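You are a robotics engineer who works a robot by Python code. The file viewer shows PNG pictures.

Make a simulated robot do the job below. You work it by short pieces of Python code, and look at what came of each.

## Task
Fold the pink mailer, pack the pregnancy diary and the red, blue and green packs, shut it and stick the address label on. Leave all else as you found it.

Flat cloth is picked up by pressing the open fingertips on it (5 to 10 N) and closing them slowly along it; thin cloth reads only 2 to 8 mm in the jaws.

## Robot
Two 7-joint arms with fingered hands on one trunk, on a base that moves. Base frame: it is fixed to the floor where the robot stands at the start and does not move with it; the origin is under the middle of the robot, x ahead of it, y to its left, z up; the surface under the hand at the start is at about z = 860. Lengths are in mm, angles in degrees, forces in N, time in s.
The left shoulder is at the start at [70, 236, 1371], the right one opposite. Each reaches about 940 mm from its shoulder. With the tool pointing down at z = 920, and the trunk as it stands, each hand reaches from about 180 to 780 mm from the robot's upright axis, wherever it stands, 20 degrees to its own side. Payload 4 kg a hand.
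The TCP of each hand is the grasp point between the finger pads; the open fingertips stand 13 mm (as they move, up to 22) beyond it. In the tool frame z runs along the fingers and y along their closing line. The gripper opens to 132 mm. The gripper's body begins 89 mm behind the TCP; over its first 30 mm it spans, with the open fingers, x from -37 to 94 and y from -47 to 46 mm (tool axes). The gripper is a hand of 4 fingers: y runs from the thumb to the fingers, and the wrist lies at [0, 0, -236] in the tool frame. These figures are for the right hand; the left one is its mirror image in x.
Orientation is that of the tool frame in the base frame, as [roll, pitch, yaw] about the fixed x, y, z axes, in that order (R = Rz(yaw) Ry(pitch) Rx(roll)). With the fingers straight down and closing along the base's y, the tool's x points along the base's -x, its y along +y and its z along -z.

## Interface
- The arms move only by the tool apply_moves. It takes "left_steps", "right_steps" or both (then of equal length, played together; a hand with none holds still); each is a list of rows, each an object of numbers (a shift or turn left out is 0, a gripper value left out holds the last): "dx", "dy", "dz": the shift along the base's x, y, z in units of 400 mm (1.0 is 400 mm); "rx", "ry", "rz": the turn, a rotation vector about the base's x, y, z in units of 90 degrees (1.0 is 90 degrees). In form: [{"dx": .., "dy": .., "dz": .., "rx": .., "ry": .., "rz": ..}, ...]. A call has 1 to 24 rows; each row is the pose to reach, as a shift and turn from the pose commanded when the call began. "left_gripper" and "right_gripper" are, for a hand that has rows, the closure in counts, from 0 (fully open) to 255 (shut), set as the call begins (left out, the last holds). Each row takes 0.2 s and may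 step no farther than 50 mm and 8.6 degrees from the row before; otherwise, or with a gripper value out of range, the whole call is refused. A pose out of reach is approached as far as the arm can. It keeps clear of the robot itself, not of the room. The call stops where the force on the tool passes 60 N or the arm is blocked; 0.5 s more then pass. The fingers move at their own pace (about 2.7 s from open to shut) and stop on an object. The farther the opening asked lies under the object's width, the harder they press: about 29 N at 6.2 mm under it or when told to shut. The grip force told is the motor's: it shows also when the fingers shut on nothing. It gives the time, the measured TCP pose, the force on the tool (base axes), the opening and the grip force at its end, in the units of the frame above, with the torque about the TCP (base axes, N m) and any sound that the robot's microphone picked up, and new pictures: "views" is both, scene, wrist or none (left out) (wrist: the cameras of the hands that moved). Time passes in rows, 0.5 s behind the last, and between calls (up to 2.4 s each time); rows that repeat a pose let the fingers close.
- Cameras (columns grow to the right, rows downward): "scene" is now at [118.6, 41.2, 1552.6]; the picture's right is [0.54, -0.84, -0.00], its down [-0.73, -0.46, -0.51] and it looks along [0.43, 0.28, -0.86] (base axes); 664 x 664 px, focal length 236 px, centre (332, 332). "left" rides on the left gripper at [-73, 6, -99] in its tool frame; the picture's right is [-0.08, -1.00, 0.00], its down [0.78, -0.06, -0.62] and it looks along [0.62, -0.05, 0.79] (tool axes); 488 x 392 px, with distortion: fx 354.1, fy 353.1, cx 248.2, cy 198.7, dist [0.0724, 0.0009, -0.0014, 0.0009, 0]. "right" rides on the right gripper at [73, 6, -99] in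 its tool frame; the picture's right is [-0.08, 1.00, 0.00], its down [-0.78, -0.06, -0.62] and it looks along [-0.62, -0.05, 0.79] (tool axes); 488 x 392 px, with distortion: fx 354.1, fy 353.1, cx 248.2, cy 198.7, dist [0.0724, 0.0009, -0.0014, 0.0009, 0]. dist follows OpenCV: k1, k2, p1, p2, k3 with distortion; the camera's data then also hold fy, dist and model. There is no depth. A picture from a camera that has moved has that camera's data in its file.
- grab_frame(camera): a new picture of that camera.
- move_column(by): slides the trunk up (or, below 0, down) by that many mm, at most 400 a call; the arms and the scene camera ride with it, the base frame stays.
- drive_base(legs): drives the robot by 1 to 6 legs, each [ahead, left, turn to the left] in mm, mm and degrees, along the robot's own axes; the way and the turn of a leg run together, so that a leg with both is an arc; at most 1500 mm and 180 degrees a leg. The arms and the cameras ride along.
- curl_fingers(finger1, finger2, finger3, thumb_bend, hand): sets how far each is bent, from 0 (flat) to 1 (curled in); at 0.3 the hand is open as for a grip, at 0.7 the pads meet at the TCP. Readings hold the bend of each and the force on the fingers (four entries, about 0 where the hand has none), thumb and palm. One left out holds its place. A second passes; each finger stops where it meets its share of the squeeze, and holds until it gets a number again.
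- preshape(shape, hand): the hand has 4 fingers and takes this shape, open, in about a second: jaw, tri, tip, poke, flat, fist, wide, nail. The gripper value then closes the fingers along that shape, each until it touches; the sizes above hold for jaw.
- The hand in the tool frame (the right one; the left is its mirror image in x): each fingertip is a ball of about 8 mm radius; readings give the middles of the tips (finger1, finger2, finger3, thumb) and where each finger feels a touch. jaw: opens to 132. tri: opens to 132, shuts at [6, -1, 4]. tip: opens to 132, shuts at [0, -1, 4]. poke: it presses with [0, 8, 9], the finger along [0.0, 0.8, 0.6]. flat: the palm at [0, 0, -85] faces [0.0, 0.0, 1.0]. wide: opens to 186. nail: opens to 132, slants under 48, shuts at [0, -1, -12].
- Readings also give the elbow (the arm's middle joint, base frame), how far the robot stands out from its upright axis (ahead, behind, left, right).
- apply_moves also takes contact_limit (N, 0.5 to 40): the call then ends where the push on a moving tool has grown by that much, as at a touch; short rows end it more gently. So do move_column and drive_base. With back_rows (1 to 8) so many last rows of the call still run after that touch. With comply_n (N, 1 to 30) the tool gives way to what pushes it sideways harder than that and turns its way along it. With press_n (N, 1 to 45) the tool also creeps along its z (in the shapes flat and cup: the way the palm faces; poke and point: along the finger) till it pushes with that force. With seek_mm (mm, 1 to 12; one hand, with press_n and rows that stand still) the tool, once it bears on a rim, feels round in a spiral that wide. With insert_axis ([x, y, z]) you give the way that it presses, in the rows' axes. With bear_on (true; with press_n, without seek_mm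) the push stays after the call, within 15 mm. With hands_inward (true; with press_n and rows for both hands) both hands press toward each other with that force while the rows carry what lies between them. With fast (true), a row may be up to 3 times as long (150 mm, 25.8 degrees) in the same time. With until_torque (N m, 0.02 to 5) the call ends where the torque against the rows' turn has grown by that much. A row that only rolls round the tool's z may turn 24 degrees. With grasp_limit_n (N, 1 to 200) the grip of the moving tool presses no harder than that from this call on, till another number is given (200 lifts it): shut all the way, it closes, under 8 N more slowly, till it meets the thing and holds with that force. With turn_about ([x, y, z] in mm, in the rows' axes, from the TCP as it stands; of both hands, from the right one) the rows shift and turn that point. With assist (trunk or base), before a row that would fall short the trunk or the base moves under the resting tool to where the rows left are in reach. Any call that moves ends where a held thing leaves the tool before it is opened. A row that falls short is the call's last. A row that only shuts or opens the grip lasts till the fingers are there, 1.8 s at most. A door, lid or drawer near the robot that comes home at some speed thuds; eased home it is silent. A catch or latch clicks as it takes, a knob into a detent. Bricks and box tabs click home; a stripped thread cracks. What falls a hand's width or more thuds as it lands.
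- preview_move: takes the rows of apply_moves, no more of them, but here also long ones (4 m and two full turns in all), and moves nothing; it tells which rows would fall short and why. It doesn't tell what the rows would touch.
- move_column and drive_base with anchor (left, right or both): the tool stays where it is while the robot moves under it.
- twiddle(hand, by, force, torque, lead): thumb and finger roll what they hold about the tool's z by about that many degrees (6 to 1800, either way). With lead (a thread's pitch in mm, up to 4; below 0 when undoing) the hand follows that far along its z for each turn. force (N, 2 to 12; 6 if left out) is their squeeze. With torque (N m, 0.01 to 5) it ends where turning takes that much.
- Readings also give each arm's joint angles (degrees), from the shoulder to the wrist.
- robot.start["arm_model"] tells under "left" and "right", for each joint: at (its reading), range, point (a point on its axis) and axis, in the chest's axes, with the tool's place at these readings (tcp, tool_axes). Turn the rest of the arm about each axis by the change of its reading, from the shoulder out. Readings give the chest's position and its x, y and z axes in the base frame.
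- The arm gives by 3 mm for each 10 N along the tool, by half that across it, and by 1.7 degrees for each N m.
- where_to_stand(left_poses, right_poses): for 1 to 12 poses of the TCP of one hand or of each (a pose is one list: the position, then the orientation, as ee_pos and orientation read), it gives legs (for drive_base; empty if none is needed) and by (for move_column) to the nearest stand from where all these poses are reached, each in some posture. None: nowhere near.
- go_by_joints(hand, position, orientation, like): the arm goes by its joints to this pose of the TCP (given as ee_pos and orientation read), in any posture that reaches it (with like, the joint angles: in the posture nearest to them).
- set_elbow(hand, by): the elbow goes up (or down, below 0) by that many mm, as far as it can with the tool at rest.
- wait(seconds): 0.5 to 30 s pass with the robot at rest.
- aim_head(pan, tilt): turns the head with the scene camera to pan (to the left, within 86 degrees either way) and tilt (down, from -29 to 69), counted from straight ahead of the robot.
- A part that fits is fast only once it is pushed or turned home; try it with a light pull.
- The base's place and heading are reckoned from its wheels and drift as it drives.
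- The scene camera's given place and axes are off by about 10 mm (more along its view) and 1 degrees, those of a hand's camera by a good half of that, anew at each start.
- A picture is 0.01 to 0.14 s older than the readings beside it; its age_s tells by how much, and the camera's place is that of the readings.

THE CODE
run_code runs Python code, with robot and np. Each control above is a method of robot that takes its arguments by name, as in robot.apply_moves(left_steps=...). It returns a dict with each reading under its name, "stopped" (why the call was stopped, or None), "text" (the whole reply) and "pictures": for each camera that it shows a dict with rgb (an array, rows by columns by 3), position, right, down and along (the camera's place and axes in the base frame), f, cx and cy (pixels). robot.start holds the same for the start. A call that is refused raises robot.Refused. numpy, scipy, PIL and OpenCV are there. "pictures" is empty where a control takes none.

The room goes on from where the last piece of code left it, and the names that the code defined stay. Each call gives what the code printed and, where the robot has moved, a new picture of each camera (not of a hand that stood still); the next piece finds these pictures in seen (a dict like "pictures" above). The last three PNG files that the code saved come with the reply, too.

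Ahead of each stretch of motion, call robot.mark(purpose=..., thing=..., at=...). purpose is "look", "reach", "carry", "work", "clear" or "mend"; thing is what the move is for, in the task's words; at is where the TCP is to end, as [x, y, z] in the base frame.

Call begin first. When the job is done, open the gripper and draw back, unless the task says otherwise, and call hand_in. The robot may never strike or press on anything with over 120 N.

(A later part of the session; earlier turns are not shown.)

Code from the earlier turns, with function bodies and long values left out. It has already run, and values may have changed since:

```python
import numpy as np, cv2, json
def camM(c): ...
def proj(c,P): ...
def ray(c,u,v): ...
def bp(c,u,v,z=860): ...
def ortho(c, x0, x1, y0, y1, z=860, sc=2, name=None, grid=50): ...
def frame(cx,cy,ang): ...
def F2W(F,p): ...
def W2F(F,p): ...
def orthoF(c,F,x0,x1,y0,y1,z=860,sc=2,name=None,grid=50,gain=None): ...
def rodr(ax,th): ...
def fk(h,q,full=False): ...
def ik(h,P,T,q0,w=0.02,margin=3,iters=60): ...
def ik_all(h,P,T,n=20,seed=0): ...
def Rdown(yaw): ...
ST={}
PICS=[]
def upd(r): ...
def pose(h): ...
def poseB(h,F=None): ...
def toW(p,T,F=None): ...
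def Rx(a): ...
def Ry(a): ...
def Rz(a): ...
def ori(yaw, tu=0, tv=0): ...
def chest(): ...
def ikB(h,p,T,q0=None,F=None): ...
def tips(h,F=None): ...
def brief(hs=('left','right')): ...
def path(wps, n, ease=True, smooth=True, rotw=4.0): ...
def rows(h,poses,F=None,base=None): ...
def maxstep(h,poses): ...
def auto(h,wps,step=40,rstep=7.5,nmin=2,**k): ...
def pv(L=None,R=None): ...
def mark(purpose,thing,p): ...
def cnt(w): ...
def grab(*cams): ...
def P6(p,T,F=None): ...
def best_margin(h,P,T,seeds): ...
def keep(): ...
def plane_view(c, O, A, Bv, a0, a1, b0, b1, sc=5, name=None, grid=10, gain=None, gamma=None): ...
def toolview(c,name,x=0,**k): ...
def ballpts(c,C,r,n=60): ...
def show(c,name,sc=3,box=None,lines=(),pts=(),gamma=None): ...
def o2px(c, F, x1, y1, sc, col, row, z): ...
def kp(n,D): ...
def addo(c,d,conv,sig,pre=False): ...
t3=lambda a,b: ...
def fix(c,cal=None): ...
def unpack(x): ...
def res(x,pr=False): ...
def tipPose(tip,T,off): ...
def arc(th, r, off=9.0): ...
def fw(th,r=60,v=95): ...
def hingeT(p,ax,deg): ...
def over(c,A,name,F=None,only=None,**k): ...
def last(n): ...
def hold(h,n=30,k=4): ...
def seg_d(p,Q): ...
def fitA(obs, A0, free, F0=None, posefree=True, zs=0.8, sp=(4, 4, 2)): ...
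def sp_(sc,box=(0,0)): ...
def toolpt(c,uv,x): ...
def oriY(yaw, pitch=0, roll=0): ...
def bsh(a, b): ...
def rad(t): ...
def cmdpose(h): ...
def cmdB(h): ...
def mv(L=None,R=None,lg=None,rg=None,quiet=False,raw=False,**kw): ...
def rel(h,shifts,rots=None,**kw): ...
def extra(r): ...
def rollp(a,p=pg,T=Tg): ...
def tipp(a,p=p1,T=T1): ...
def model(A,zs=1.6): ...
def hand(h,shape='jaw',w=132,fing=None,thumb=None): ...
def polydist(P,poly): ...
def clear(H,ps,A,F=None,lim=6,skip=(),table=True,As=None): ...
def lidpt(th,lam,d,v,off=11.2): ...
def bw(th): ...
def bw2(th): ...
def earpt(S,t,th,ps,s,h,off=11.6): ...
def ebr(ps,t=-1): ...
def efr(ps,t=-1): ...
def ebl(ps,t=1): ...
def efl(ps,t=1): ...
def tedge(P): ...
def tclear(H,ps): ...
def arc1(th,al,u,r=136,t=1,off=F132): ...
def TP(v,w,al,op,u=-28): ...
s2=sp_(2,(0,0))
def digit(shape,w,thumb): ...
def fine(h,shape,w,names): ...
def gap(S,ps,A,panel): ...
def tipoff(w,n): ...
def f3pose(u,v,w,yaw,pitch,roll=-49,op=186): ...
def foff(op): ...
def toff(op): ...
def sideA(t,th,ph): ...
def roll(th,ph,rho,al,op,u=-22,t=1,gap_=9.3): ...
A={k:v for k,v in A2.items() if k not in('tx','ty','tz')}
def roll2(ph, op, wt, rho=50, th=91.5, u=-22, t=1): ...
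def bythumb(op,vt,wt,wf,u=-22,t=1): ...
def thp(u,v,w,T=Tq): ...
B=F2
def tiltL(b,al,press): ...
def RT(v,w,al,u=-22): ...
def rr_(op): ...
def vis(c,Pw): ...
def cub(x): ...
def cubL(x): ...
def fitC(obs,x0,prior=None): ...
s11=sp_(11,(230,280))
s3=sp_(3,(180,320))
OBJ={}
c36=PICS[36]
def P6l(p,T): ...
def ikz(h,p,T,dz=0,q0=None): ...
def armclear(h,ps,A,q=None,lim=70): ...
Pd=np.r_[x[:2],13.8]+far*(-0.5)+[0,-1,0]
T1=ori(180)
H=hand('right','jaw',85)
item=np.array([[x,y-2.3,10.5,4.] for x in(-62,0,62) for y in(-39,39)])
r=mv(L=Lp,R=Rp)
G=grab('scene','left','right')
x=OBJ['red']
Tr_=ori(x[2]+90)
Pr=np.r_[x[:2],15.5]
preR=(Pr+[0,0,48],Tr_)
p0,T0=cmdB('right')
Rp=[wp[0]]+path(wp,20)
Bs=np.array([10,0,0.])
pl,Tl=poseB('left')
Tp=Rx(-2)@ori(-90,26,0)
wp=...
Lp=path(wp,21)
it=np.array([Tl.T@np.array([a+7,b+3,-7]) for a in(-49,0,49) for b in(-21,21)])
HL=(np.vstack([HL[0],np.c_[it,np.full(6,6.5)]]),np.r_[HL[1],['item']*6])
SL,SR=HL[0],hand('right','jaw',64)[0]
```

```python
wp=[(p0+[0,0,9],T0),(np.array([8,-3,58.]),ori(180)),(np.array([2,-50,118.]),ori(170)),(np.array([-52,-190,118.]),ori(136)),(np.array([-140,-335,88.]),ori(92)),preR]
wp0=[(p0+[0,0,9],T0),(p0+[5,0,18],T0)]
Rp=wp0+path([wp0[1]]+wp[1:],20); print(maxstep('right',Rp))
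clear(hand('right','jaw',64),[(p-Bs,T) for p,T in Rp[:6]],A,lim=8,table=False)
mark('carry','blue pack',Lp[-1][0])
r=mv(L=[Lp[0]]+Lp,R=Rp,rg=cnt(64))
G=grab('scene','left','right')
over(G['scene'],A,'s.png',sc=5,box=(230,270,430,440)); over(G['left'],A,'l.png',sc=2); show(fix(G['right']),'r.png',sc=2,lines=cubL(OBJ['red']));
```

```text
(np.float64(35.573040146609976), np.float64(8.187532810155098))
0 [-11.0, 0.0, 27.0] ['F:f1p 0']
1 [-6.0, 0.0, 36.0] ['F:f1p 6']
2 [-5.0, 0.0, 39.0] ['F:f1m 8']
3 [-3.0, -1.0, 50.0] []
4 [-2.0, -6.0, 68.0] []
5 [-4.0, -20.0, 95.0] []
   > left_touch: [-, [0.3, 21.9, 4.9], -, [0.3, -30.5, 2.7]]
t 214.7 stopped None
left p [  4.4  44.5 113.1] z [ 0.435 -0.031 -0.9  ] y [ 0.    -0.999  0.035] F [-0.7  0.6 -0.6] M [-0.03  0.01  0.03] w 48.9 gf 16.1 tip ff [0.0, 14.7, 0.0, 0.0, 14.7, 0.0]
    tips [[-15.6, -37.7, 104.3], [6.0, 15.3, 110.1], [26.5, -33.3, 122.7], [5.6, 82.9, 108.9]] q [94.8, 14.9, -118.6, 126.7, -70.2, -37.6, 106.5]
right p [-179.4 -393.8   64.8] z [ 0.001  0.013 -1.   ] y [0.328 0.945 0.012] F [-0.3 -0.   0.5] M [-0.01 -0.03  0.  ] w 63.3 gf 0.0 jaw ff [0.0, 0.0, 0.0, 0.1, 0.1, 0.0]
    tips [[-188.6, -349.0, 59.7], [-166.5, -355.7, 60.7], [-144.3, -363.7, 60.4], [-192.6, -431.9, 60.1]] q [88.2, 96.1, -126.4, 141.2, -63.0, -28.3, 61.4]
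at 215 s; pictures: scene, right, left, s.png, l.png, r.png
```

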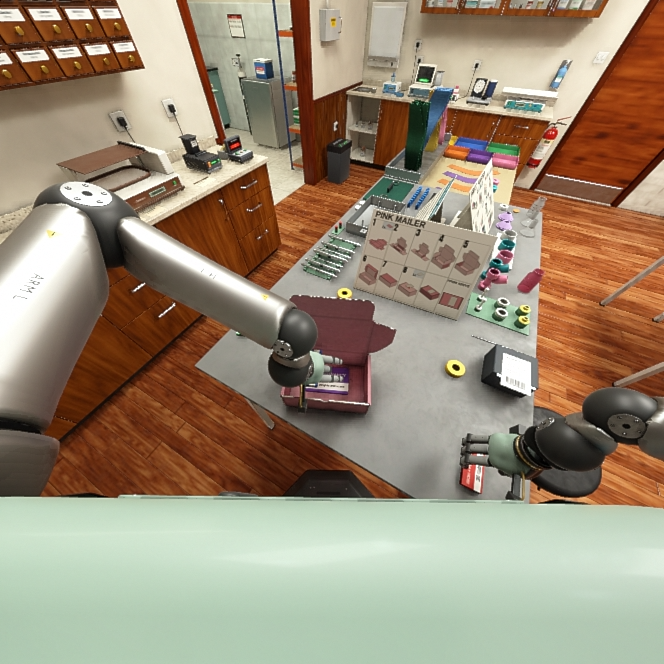

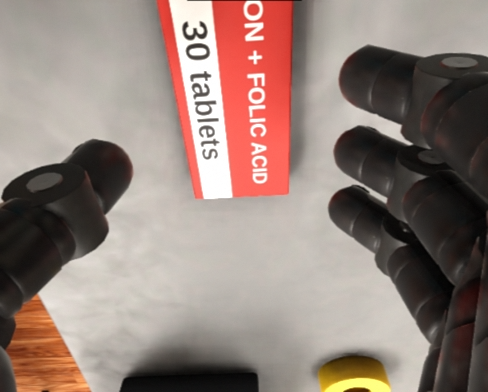

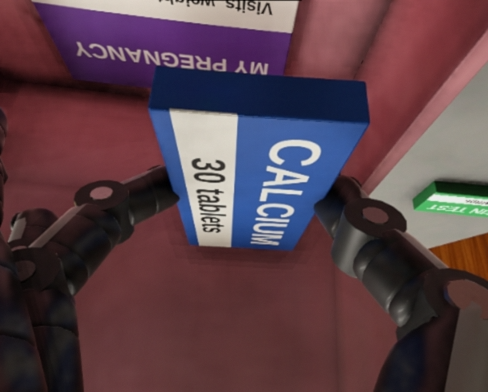

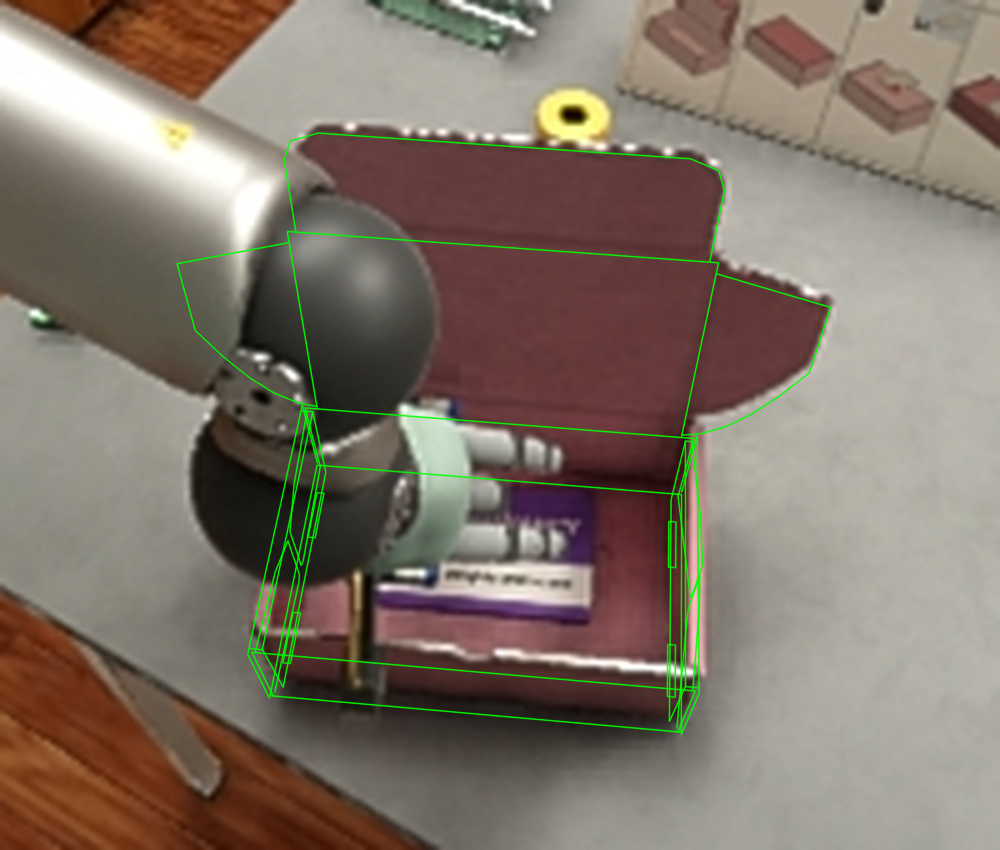

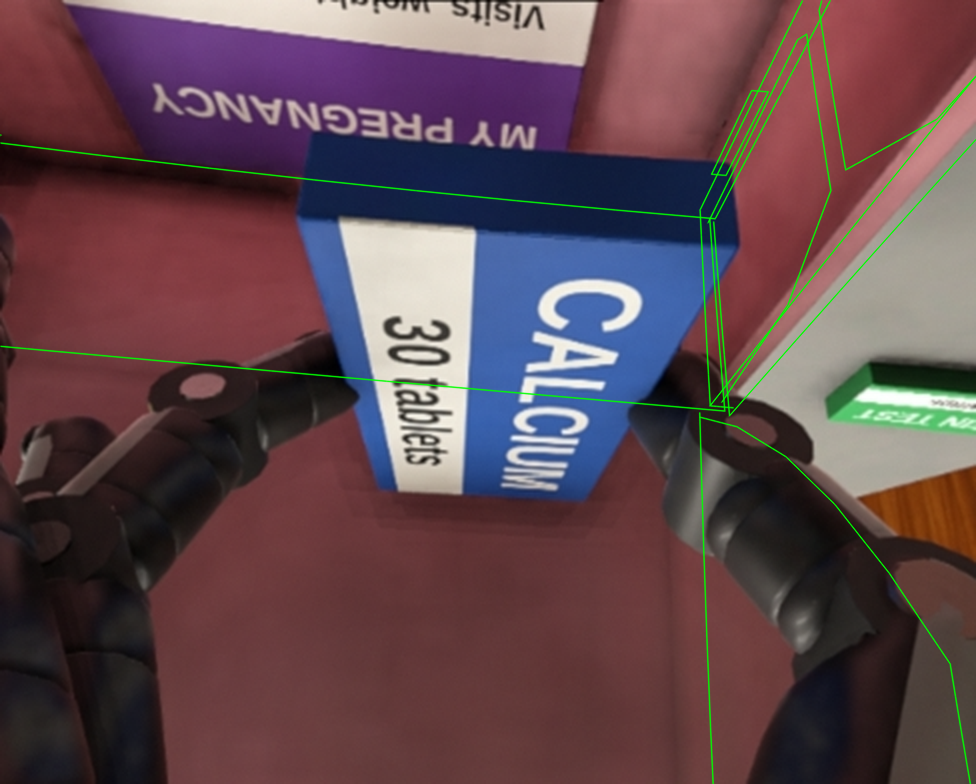

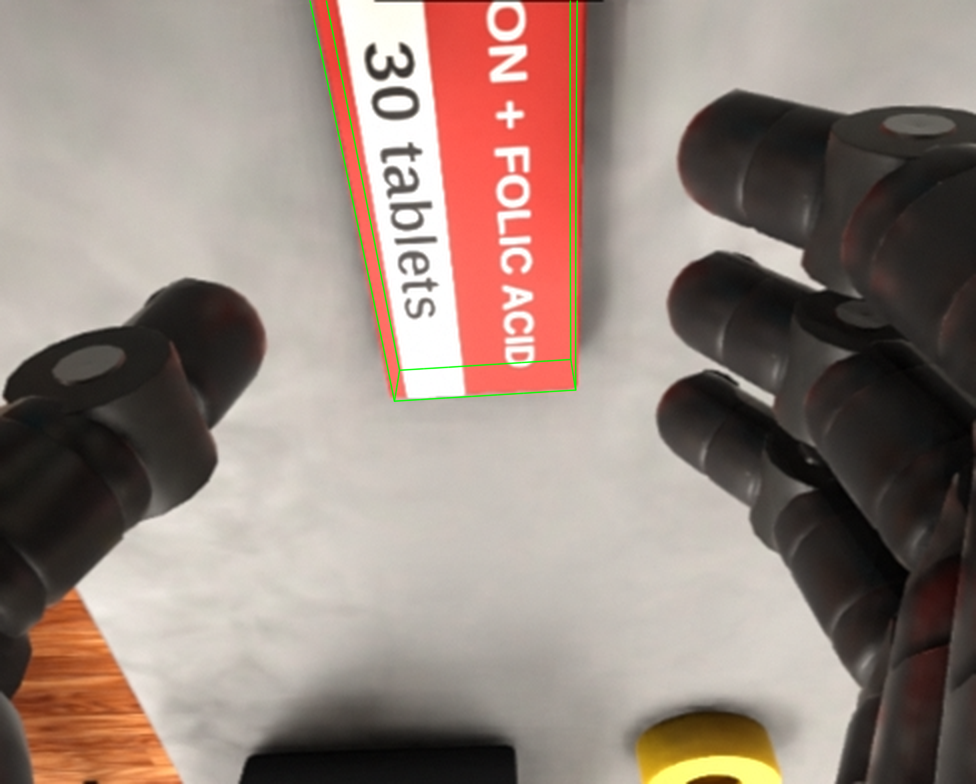

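```python
def setB(F):
    global B
    for k,x in OBJ.items():
        p=W2F(F,F2W(B,[x[0],x[1],0])); x[0],x[1]=p[:2]; x[2]+=B['ang']-F['ang']
    B=F
cs,cl,cr=G['scene'],G['left'],G['right']; s5=sp_(5,(230,270))
obs=[(cs,'F',2,s5(260,632)),(cs,'F',1,s5(699,672)),(cs,'F',(1,2),s5(560,660)),(cs,'F',0,s5(686,716),0.0),(cs,'dR',6,s5(832,301)),(cs,'tuck',(3,4),s5(520,140)),
     (cl,'L',(1,2),s2(970,112),0.0),(cl,'L',(1,2),s2(770,352),0.0),(cl,'B',(0,3),s2(20,158),1.6),(cl,'lid',(0,1),s2(690,600),1.6)]
A2,F2=fitA(obs,A,['lid'],sp=(15,8,3))
setB(F2); A['lid']=A2['lid']
OBJ['diary']=fitC([(cs,0,s5(377,606)),(cs,3,s5(590,620)),(cs,2,s5(594,490)),(cl,(2,3),s2(65,5)),(cl,(2,3),s2(145,155)),(cl,(0,1),s2(600,5)),(cl,(0,1),s2(568,150))],[28,0,90,131,85,10],prior=[50,50,20,.5,.5,.5])
over(cl,A,'l.png',sc=2); show(fix(cs),'s.png',sc=5,box=(230,270,430,440),lines=cubL(OBJ['diary'])+[F2W(B,v) for n,v in model(A).items() if n in('F','lid','dR','R')])
# blue pack in the hand
OBJ['blueH']=fitC([(cl,2,s2(297,215)),(cl,3,s2(739,245)),(cl,0,s2(586,500)),(cl,1,s2(380,489))],[10,42,0,110,54.2,112],prior=[50,50,20,.3,.3,50])
brief(['left'])
```

```text
pose [10.2 -3.9  0.2] {'lid': np.float64(-4.2)} res [ 1.   1.7  1.4  0.4  0.4 -0.5  0.2  1.7 -1.8 -0.7  3.4  1.5 -3.1 -2.4]
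[ 14.3   3.7  90.7 130.9  85.1  10.1] res 1.2
[  2.   51.7   0.4 109.9  54.3 112.9] res 3.0
t 214.7 stopped None
left p [ -5.6  48.4 113.1] z [ 0.435 -0.033 -0.9  ] y [-0.003 -0.999  0.035] F [-0.7  0.6 -0.6] M [-0.03  0.01  0.03] w 48.9 gf 16.1 tip ff [0.0, 14.7, 0.0, 0.0, 14.7, 0.0]
    tips [[-25.9, -33.8, 104.3], [-4.2, 19.2, 110.1], [16.3, -29.5, 122.7], [-4.3, 86.8, 108.9]] q [94.8, 14.9, -118.6, 126.7, -70.2, -37.6, 106.5]
at 215 s; pictures: l.png, s.png
```

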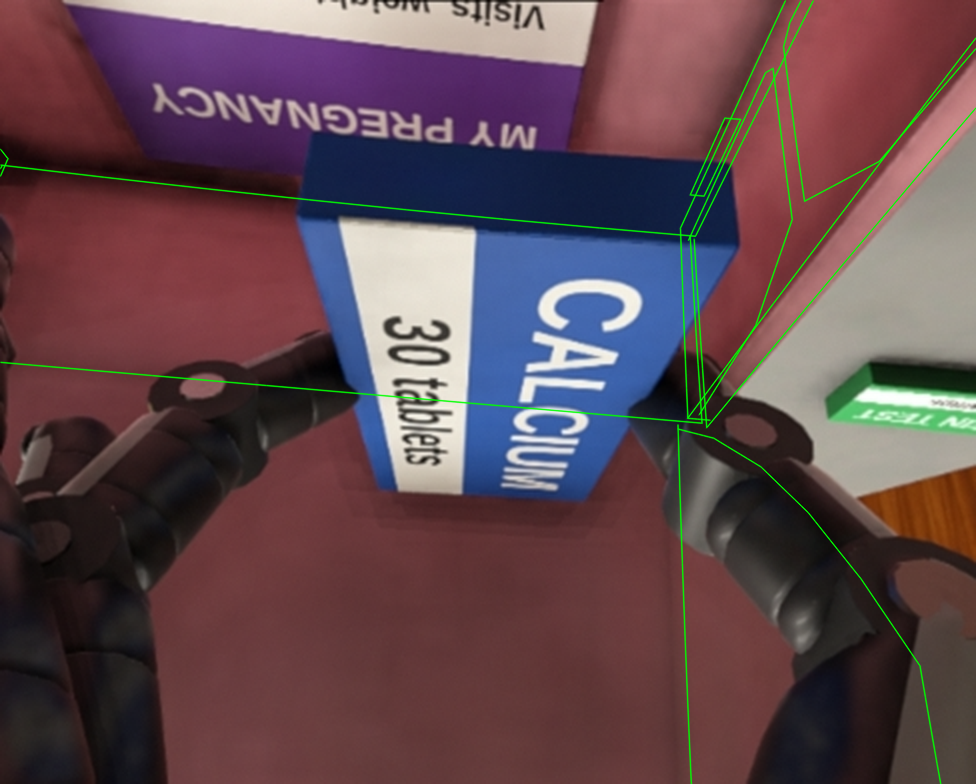

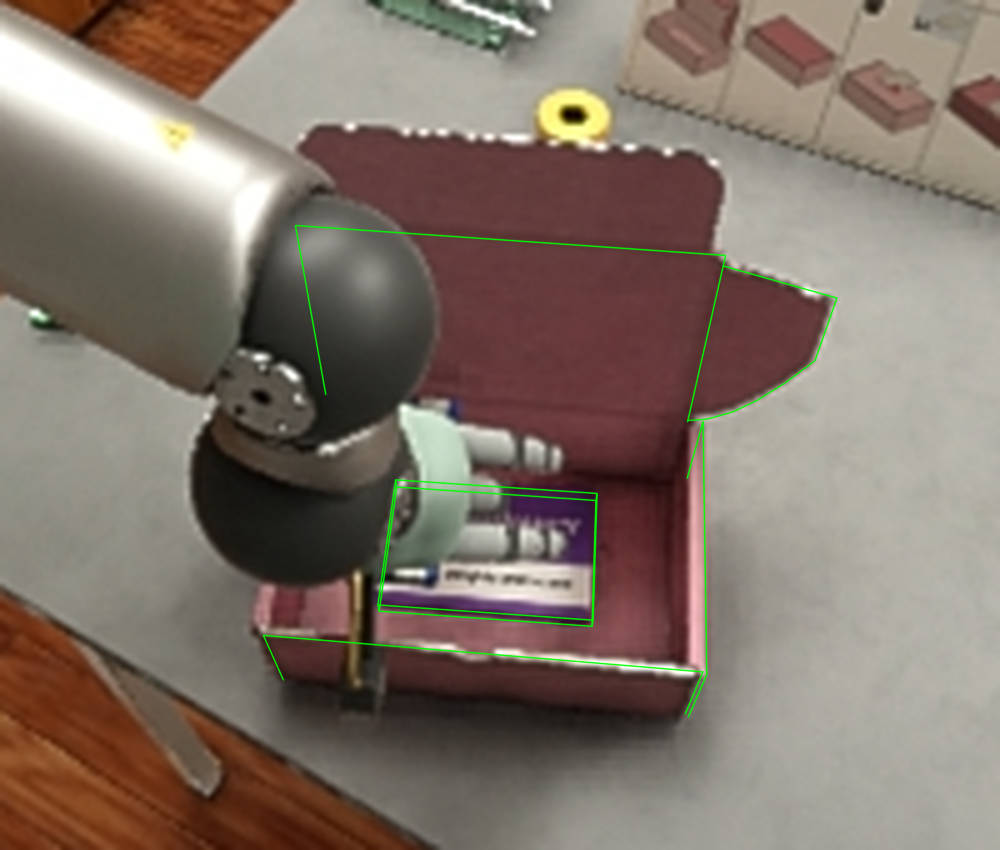

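```python
pl,Tl=poseB('left'); Tp=Rx(-4.3)@ori(-90,26,0); Pp=np.array([6,32.5,24.3])
Lp=path([(pl,Tl),(np.array([1,36,72.]),Tp),(Pp,Tp)],9)
clear(HL,Lp[3:],A,lim=10,table=False)
x=OBJ['red']; Tr_=ori(x[2]+90); Pr=np.r_[x[:2],14.8]
Rp=path([poseB('right'),(Pr,Tr_)],7)
mark('carry','blue pack',Pp)
r=mv(L=Lp,R=Rp)
G=grab('scene','left','right')
over(G['left'],A,'l.png',sc=2); show(fix(G['right']),'r.png',sc=2,lines=cubL(OBJ['red']));
```

```text
0 [0.0, 37.0, 76.0] []
1 [2.0, 35.0, 63.0] []
2 [4.0, 34.0, 51.0] ['B:item 9']
3 [5.0, 33.0, 38.0] ['B:item 7']
4 [6.0, 33.0, 28.0] ['base:thtip 10', 'B:item 6']
5 [6.0, 32.0, 24.0] ['base:thtip 6', 'B:item 6']
   > left_touch: [-, [0.4, 23.5, 5.0], -, [0.6, -31.5, 2.4]]
   > right_touch: [[22.8, 40.7, 15.1], [-0.5, 41.7, 14.5], -, -]
t 217.0 stopped None
left p [ 7.3 33.8 26.1] z [ 0.442 -0.063 -0.895] y [-0.003 -0.998  0.069] F [0.1 0.  8.3] M [ 0.22 -0.03 -0.01] w 48.9 gf 16.0 tip ff [0.0, 16.5, 0.1, 0.0, 16.9, 0.0]
    tips [[-12.8, -48.6, 19.9], [9.9, 4.5, 23.6], [29.1, -43.7, 38.5], [8.1, 70.3, 21.0]] q [84.8, 14.3, -124.6, 115.0, -55.0, -45.6, 91.6]
right p [-195.2 -387.5   13.5] z [ 0.  0. -1.] y [0.331 0.944 0.   ] F [0.5 0.5 3. ] M [ 0.1  -0.03 -0.04] w 63.6 gf 0.1 jaw ff [1.6, 0.4, 0.1, 0.1, 0.1, 0.1]
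    tips [[-204.3, -342.6, 8.1], [-182.1, -349.5, 8.9], [-160.0, -357.6, 8.7], [-208.5, -425.6, 9.3]] q [79.8, 89.4, -129.6, 135.2, -50.3, -33.0, 57.1]
at 217 s; pictures: scene, right, left, l.png, r.png
```

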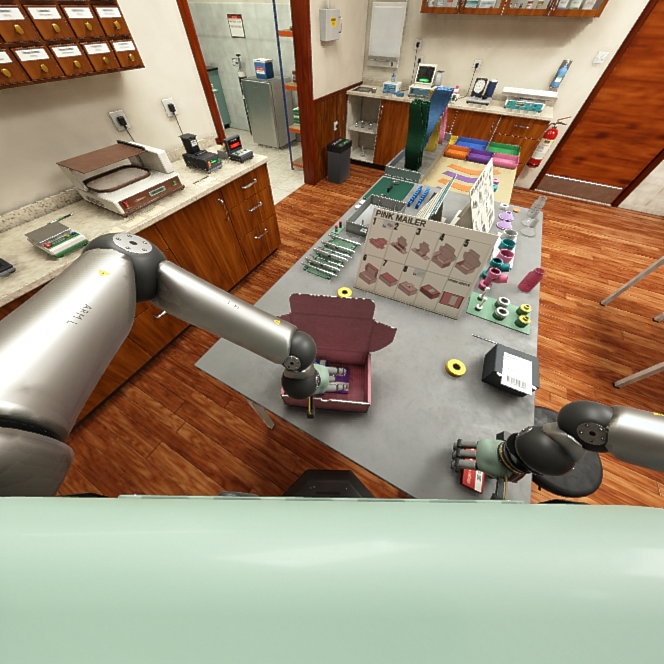

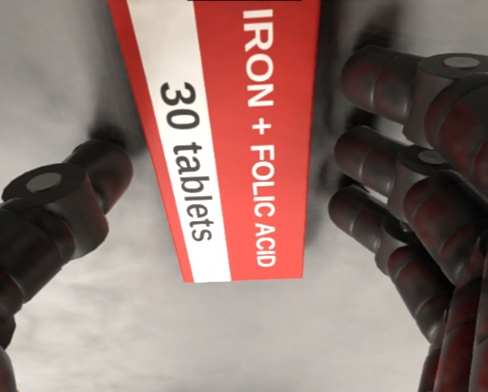

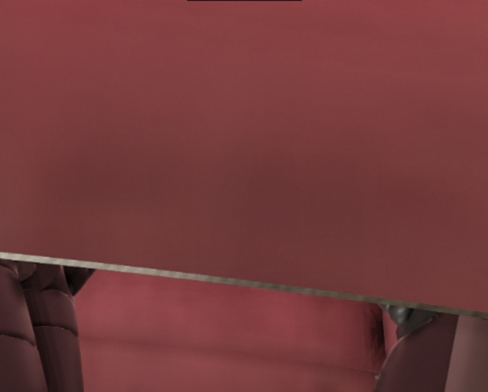

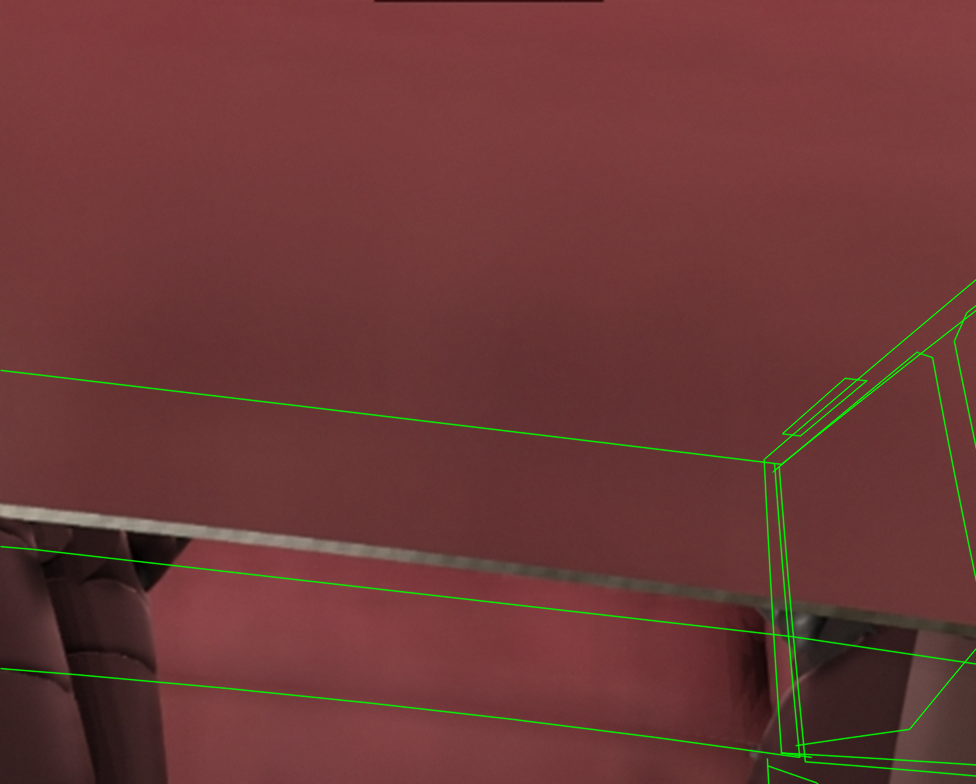

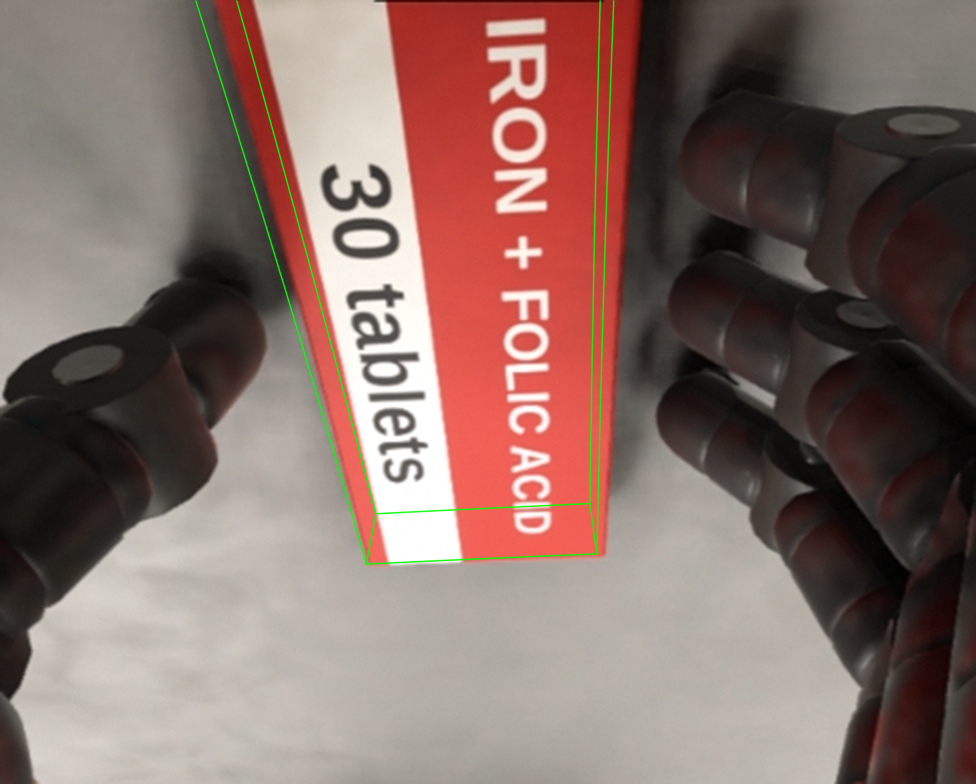

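```python
pl,Tl=poseB('left'); pr,Tr=poseB('right')
mark('reach','red pack',pr)
r=mv(L=[(pl+[0,0,0.3],Tl)]*5,R=[(pr+[0.5,1.5,1.3],Tr)]*5,lg=cnt(66),rg=255,grasp_limit_n=15)
G=grab('scene','right')
show(G['scene'],'s.png',sc=6,box=(260,320,400,430)); show(G['right'],'r.png',sc=2);
```

```text
> left_mean force: [-0.23, 0.02, 0.37]
   > right_mean force: [0.13, 0.0, -0.11]
   > right_touch: [[22.5, 22.7, 5.1], [0.0, 22.5, 5.5], [-22.6, 22.2, 5.2], [-0.1, -23.6, 4.1]]
t 218.4 stopped None
left p [ 5.3 33.8 25.9] z [ 0.44  -0.07  -0.896] y [-0.001 -0.997  0.077] F [-0.2  0.4  0.2] M [ 0.01 -0.02 -0.01] w 67.8 gf 0.0 tip ff [0.1, 0.0, 0.0, 0.0, 0.0, 0.0]
    tips [[-19.5, -64.5, 31.4], [7.6, -7.6, 24.2], [21.1, -64.3, 52.7], [6.6, 78.8, 19.6]] q [84.9, 14.7, -124.5, 115.5, -54.8, -45.5, 91.6]
right p [-193.2 -386.    16.1] z [-0.001 -0.002 -1.   ] y [ 0.331  0.944 -0.002] F [-0.7 -0.7  0.6] M [-0.01  0.01  0.  ] w 42.7 gf 14.9 jaw ff [4.0, 3.5, 3.7, 0.1, 11.4, 0.0]
    tips [[-205.3, -351.2, 11.4], [-183.6, -358.6, 11.2], [-162.1, -366.2, 11.9], [-203.9, -415.1, 12.5]] q [80.0, 89.1, -129.3, 135.7, -51.1, -33.3, 58.2]
at 218 s; pictures: scene, right, left, s.png, r.png
```

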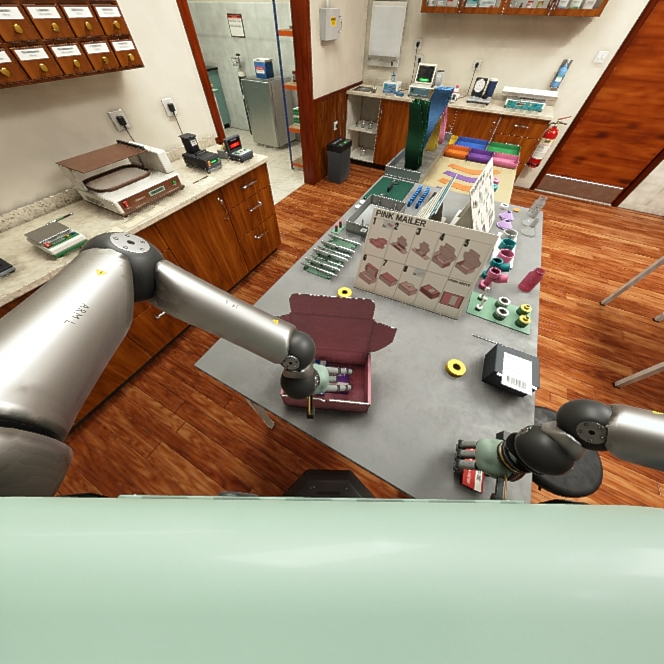

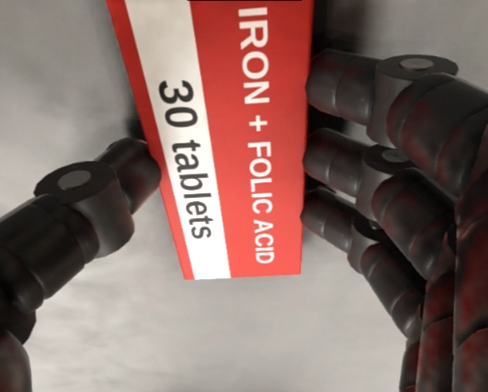

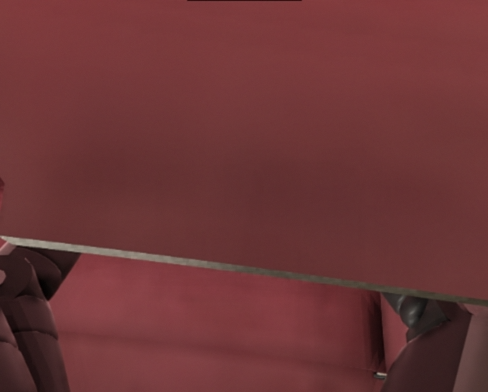

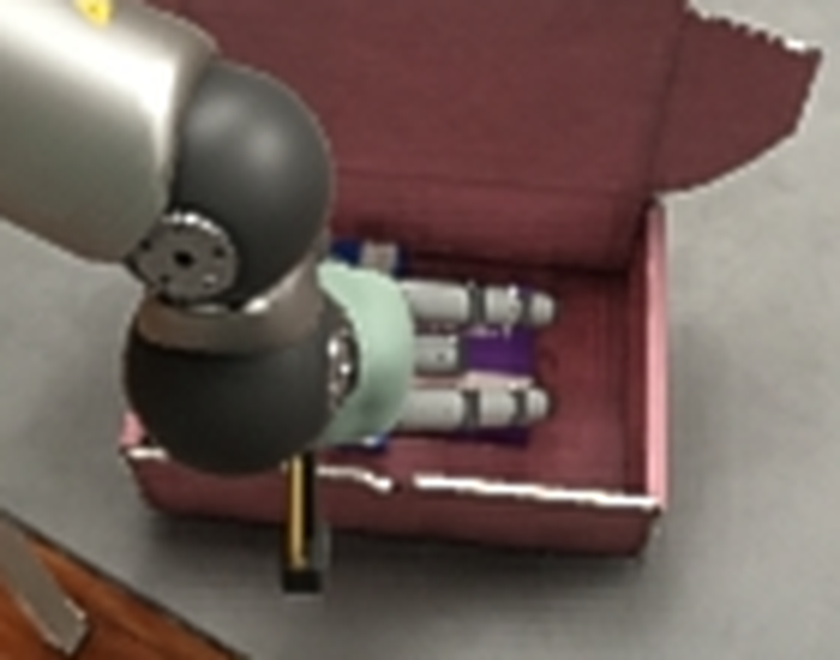

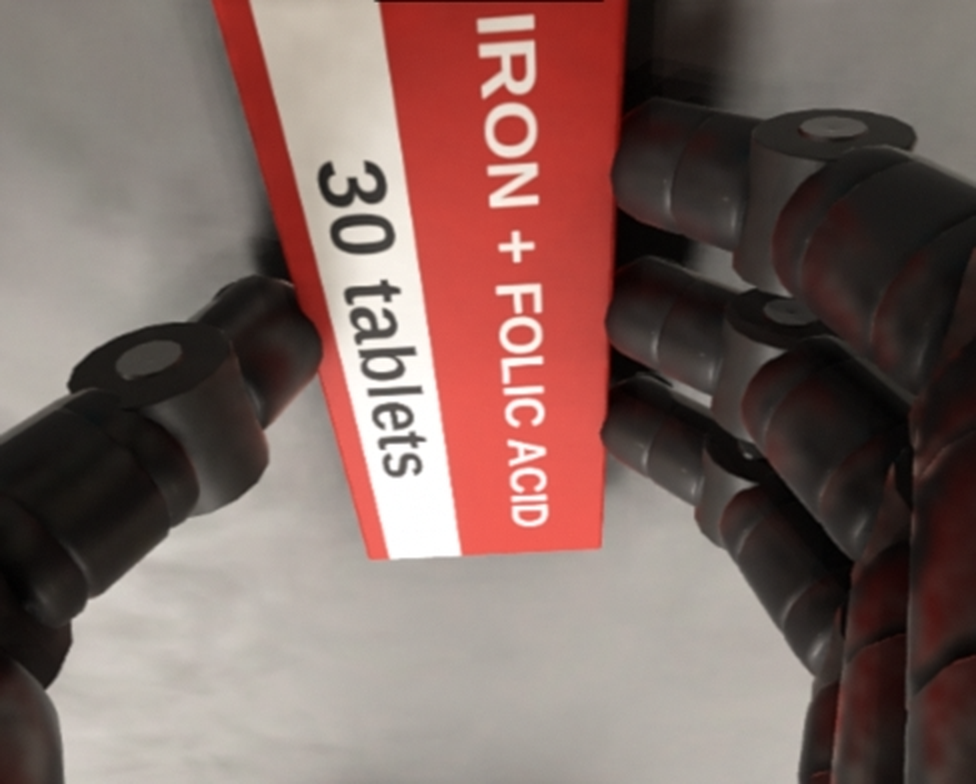

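```python
x=OBJ['green']; print(x.round(1)); Tg=ori(x[2]+90); Pgr=np.r_[x[:2],14.8]; preG=(Pgr+[0,0,52],Tg)
pl,Tl=poseB('left')
wp=[(pl,Tl),(np.array([0,34,72.]),Tl),(np.array([-8,62,124.]),ori(-94,22,0)),(np.array([0,190,132.]),ori(-120,10,0)),(np.array([85,288,112.]),ori(-158,2,0)),preG]
Lp=path(wp,20); print(maxstep('left',Lp))
clear(hand('left','nail',68),Lp,A,lim=8,table=False)
pr,Tr=poseB('right'); T1=oriY(90,-2,0); Ppl=np.array([13,-42,27.6])
wp=[(pr,Tr),(pr+[1,3,26],Tr),(np.array([-135,-310,84.]),ori(77)),(np.array([-30,-150,122.]),ori(87)),(np.array([8,-58,112.]),T1),(np.array([13,-42,68.]),T1),(Ppl,T1)]
Rp=path(wp,22); print(maxstep('right',Rp))
H=hand('right','jaw',46); item=np.array([[a,b,9.3,6.7] for a in(-47,0,47) for b in(-17,17)]); HR=(np.vstack([H[0],item]),np.r_[H[1],['item']*6])
clear(HR,Rp[8:],A,lim=12,table=False)
SL,SR=hand('left','nail',68)[0],HR[0]
print([int((np.linalg.norm((a[0]+SL[:,:3]@a[1].T)[:,None]-(b[0]+SR[:,:3]@b[1].T)[None],axis=2)-SL[:,3,None]-SR[None,:,3]).min()) for a,b in zip(Lp,Rp)])
pv(L=Lp+[Lp[-1]]*2,R=Rp)
```

```text
[177.9 284.7  88.9 122.4  40.8  10.7]
(np.float64(35.929768147585165), np.float64(7.901760609361077))
0 [5.0, 34.0, 30.0] []
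1 [4.0, 34.0, 41.0] []
2 [2.0, 34.0, 59.0] []
3 [-2.0, 36.0, 83.0] []
4 [-7.0, 51.0, 115.0] []
5 [-8.0, 72.0, 126.0] []
6 [-7.0, 103.0, 129.0] []
7 [-5.0, 138.0, 131.0] []
8 [-2.0, 173.0, 132.0] []
9 [2.0, 200.0, 132.0] []
10 [13.0, 226.0, 130.0] []
11 [30.0, 252.0, 126.0] []
12 [51.0, 273.0, 121.0] []
13 [73.0, 286.0, 115.0] []
14 [96.0, 288.0, 108.0] []
15 [122.0, 288.0, 97.0] []
16 [145.0, 287.0, 84.0] []
17 [163.0, 286.0, 75.0] []
18 [174.0, 285.0, 69.0] []
19 [178.0, 285.0, 67.0] []
(np.float64(35.44091481312909), np.float64(1.8511052159316812))
0 [-97.0, -257.0, 103.0] []
1 [-80.0, -233.0, 110.0] []
2 [-63.0, -208.0, 116.0] []
3 [-48.0, -183.0, 120.0] []
4 [-34.0, -157.0, 122.0] []
5 [-20.0, -129.0, 122.0] []
6 [-7.0, -98.0, 119.0] []
7 [4.0, -70.0, 115.0] []
8 [10.0, -53.0, 107.0] ['lid:lamp 12', 'tuck:lamp 11']
9 [13.0, -43.0, 77.0] ['B:item 10', 'lid:lamp 5']
10 [13.0, -42.0, 56.0] ['B:item 10', 'lid:lamp 3']
11 [13.0, -42.0, 40.0] ['B:item 10', 'lid:lamp 2', 'sR:thp 12', 'iR:thm 11']
12 [13.0, -42.0, 31.0] ['B:item 10', 'lid:lamp 2', 'sR:thp 10', 'iR:thp 9']
13 [13.0, -42.0, 28.0] ['base:item 9', 'B:item 10', 'lid:lamp 1', 'sR:thp 10', 'iR:thp 9']
[290, 289, 285, 274, 260, 248, 252, 258, 265, 268, 274, 282, 288, 283, 264, 247, 238, 233, 236, 238]
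every row is in reach
left fingertips at the last pose, as now bent (base frame): [[160.0, 645.0, 938.0], [221.0, 660.0, 924.0], [187.0, 607.0, 939.0], [290.0, 711.0, 926.0]]
right fingertips at the last pose, as now bent (base frame): [[284.0, 333.0, 882.0], [302.0, 347.0, 882.0], [321.0, 361.0, 882.0], [338.0, 299.0, 886.0]]
at 218 s; pictures: scene
```

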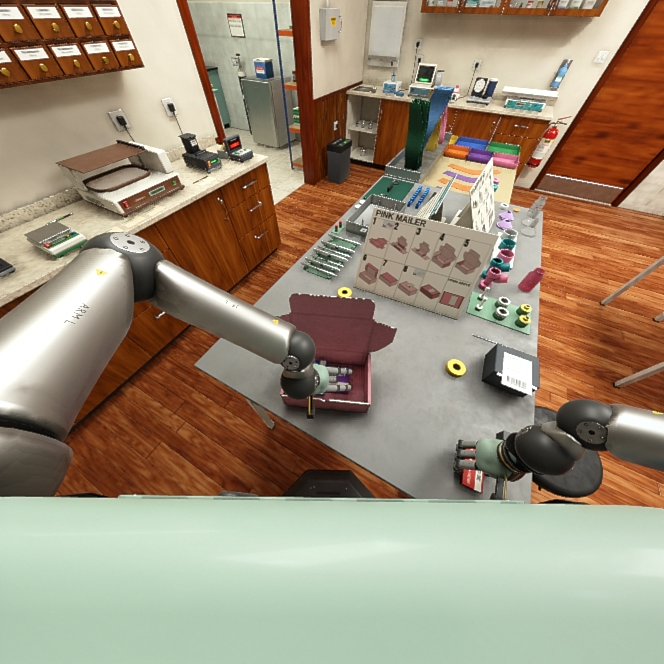

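```python
Ppl=np.array([7,-42,27.6])
wp=[(pr,Tr),(pr+[1,3,26],Tr),(np.array([-135,-310,84.]),ori(77)),(np.array([-34,-150,122.]),ori(87)),(np.array([1,-58,112.]),T1),(np.array([6,-42,68.]),T1),(Ppl,T1)]
Rp=path(wp,22)
mark('carry','red pack',Ppl)
r=mv(L=Lp,R=Rp)
G=grab('scene','left','right')
over(G['scene'],A,'s.png',sc=5,box=(230,270,430,440)); show(fix(G['left']),'l.png',sc=2,lines=cubL(OBJ['green'])); show(G['right'],'r.png',sc=2);
```

```text
> right_touch: [[23.1, 22.3, 4.8], [-0.6, 23.3, 5.0], [-23.6, 23.1, 4.7], [0.4, -24.5, 3.0]]
t 223.7 stopped None
left p [177.6 286.   67. ] z [ 0.002 -0.004 -1.   ] y [-1.     0.016 -0.002] F [-0.7 -0.1 -0.5] M [-0.01 -0.01  0.02] w 66.3 gf 0.1 tip ff [0.0, 0.0, 0.1, 0.0, 0.1, 0.0]
    tips [[79.6, 310.6, 75.7], [136.5, 286.7, 61.5], [76.6, 264.6, 77.1], [221.1, 285.7, 64.5]] q [94.8, 27.7, -126.9, 68.5, -58.3, 15.9, -50.9]
right p [  7.5 -39.7  27.7] z [ 0.003 -0.033 -0.999] y [ 0.006  0.999 -0.033] F [-0.3  0.1  1.7] M [ 0.1  -0.    0.03] w 42.7 gf 14.6 jaw ff [5.1, 4.5, 4.4, 0.0, 14.1, 0.0]
    tips [[-15.3, -10.8, 22.1], [7.6, -10.8, 21.9], [30.4, -10.9, 22.7], [6.8, -70.8, 25.0]] q [86.6, 11.7, -116.6, 99.4, -65.4, -8.0, 91.5]
at 224 s; pictures: scene, right, left, s.png, l.png, r.png
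```

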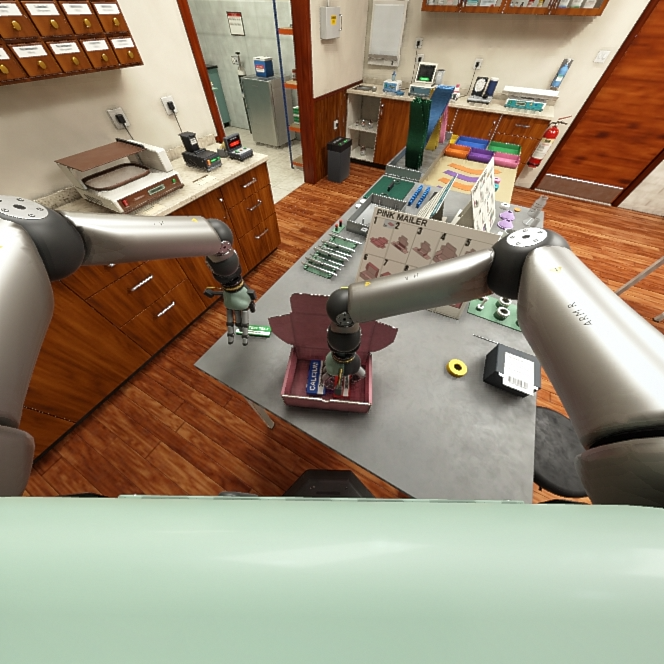

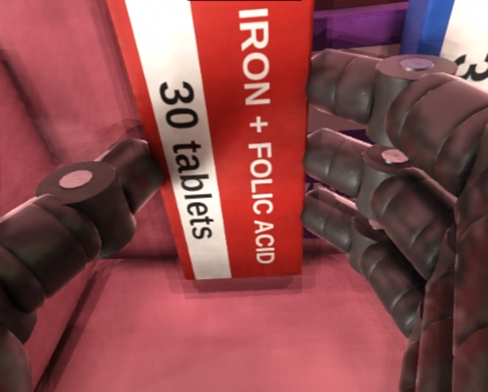

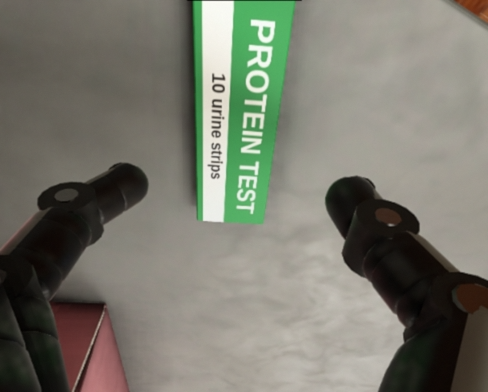

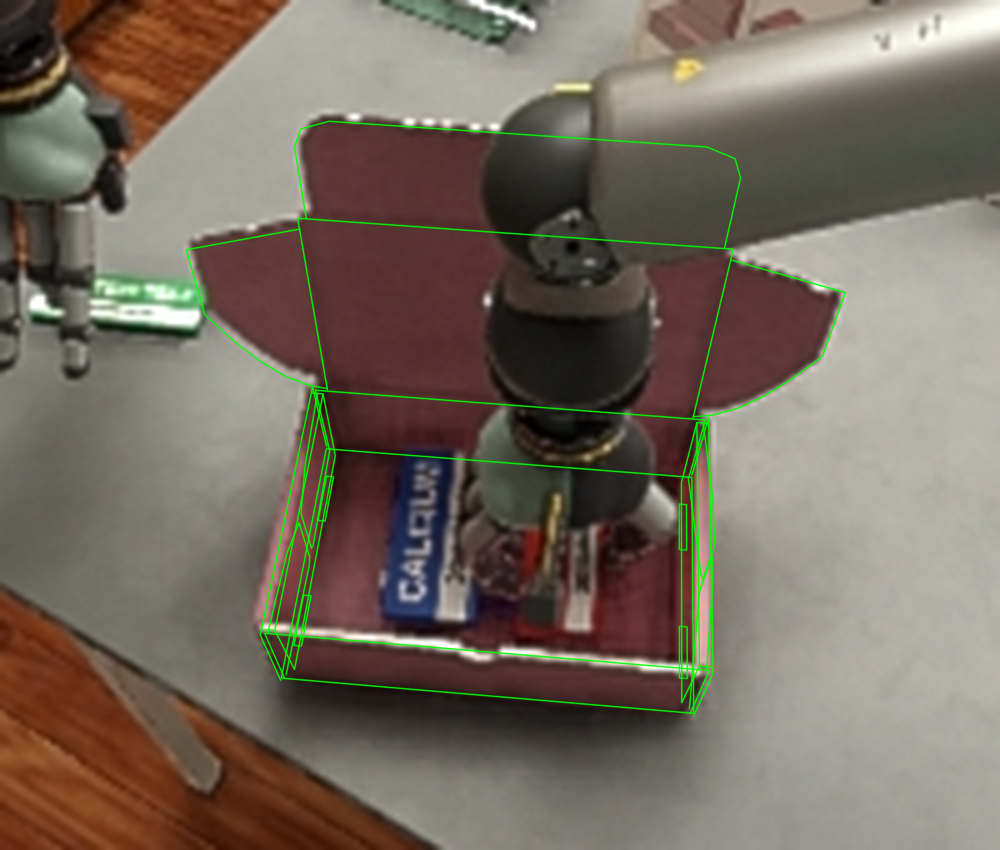

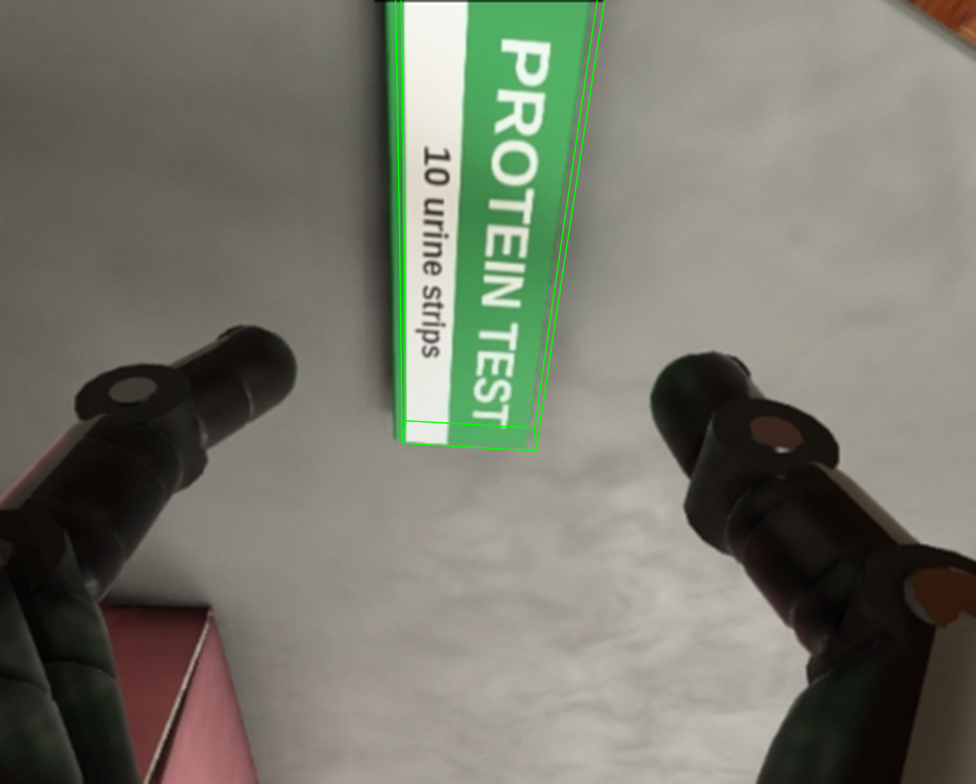

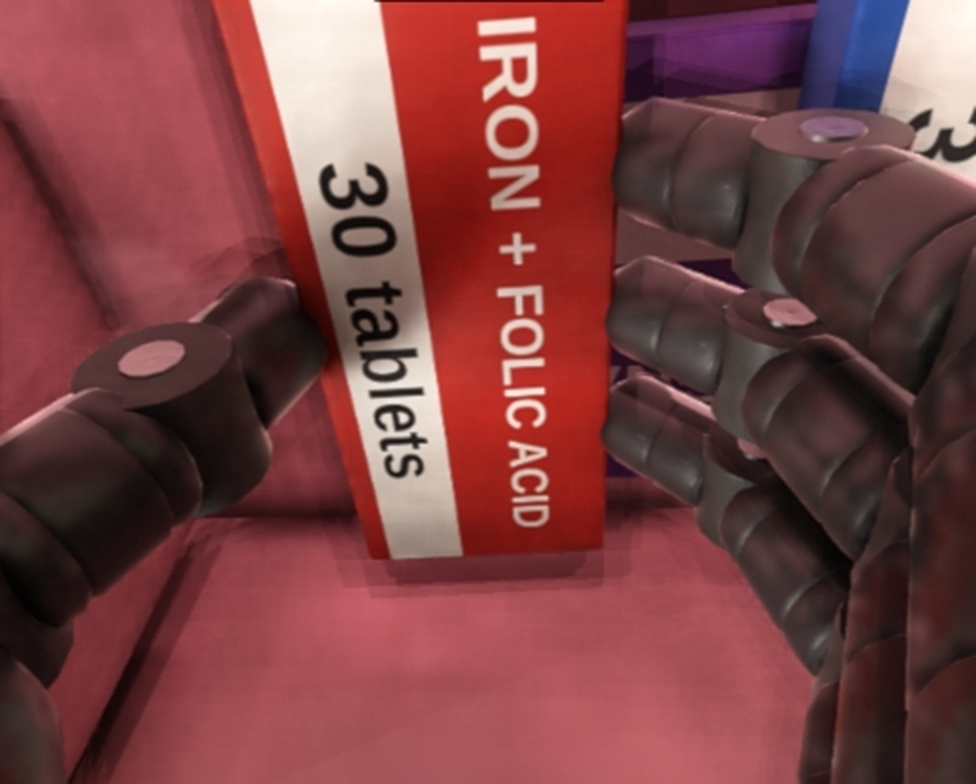

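```python
cl=G['left']
c9=PICS[119]
OBJ['green']=fitC([(cl,3,s2(394,441)),(cl,2,s2(525,447)),(cl,(0,3),s2(388,3)),(cl,(1,2),s2(589,3)),(c9,1,s11(110,497)),(c9,2,s11(470,533)),(c9,3,s11(443,636)),(c9,0,s11(70,593)),(c9,4,s11(80,618)),(c9,7,s11(446,655)),
                   (c36,2,s3(678,122)),(c36,3,s3(808,105)),(c36,1,s3(690,200)),(c36,0,s3(792,188)),(c36,7,s3(797,72))],OBJ['green'])
x=OBJ['green']; Tg=ori(x[2]+90); Pgr=np.r_[x[:2],14.8]
mark('reach','green pack',Pgr)
r=upd(robot.preshape(shape='jaw',hand='left'))
Lp=path([poseB('left'),(Pgr,Tg)],7)
r=mv(L=Lp,lg=cnt(60))
G=grab('left'); show(fix(G['left']),'l.png',sc=2,lines=cubL(OBJ['green']));
```

```text
[176.1 284.7  89.  121.7  39.4  10.5] res 2.4
   > right_touch: [[22.4, 23.6, 4.3], [0.0, 23.0, 4.6], [-23.0, 23.0, 5.6], [0.8, -23.7, 2.8]]
t 226.5 stopped None
left p [176.2 282.3  14.9] z [ 0.002 -0.002 -1.   ] y [-1.     0.016 -0.002] F [-0.4 -0.2 -0.7] M [ 0.04 -0.02  0.01] w 64.2 gf 8.1 jaw ff [0.0, 0.2, 0.0, 0.0, 0.0, 0.1]
    tips [[137.8, 305.8, 9.4], [137.9, 282.9, 8.7], [138.1, 259.6, 9.8], [220.6, 281.5, 11.2]] q [86.3, 25.5, -123.7, 61.4, -56.5, 12.9, -54.2]
at 227 s; pictures: scene, left, l.png
```

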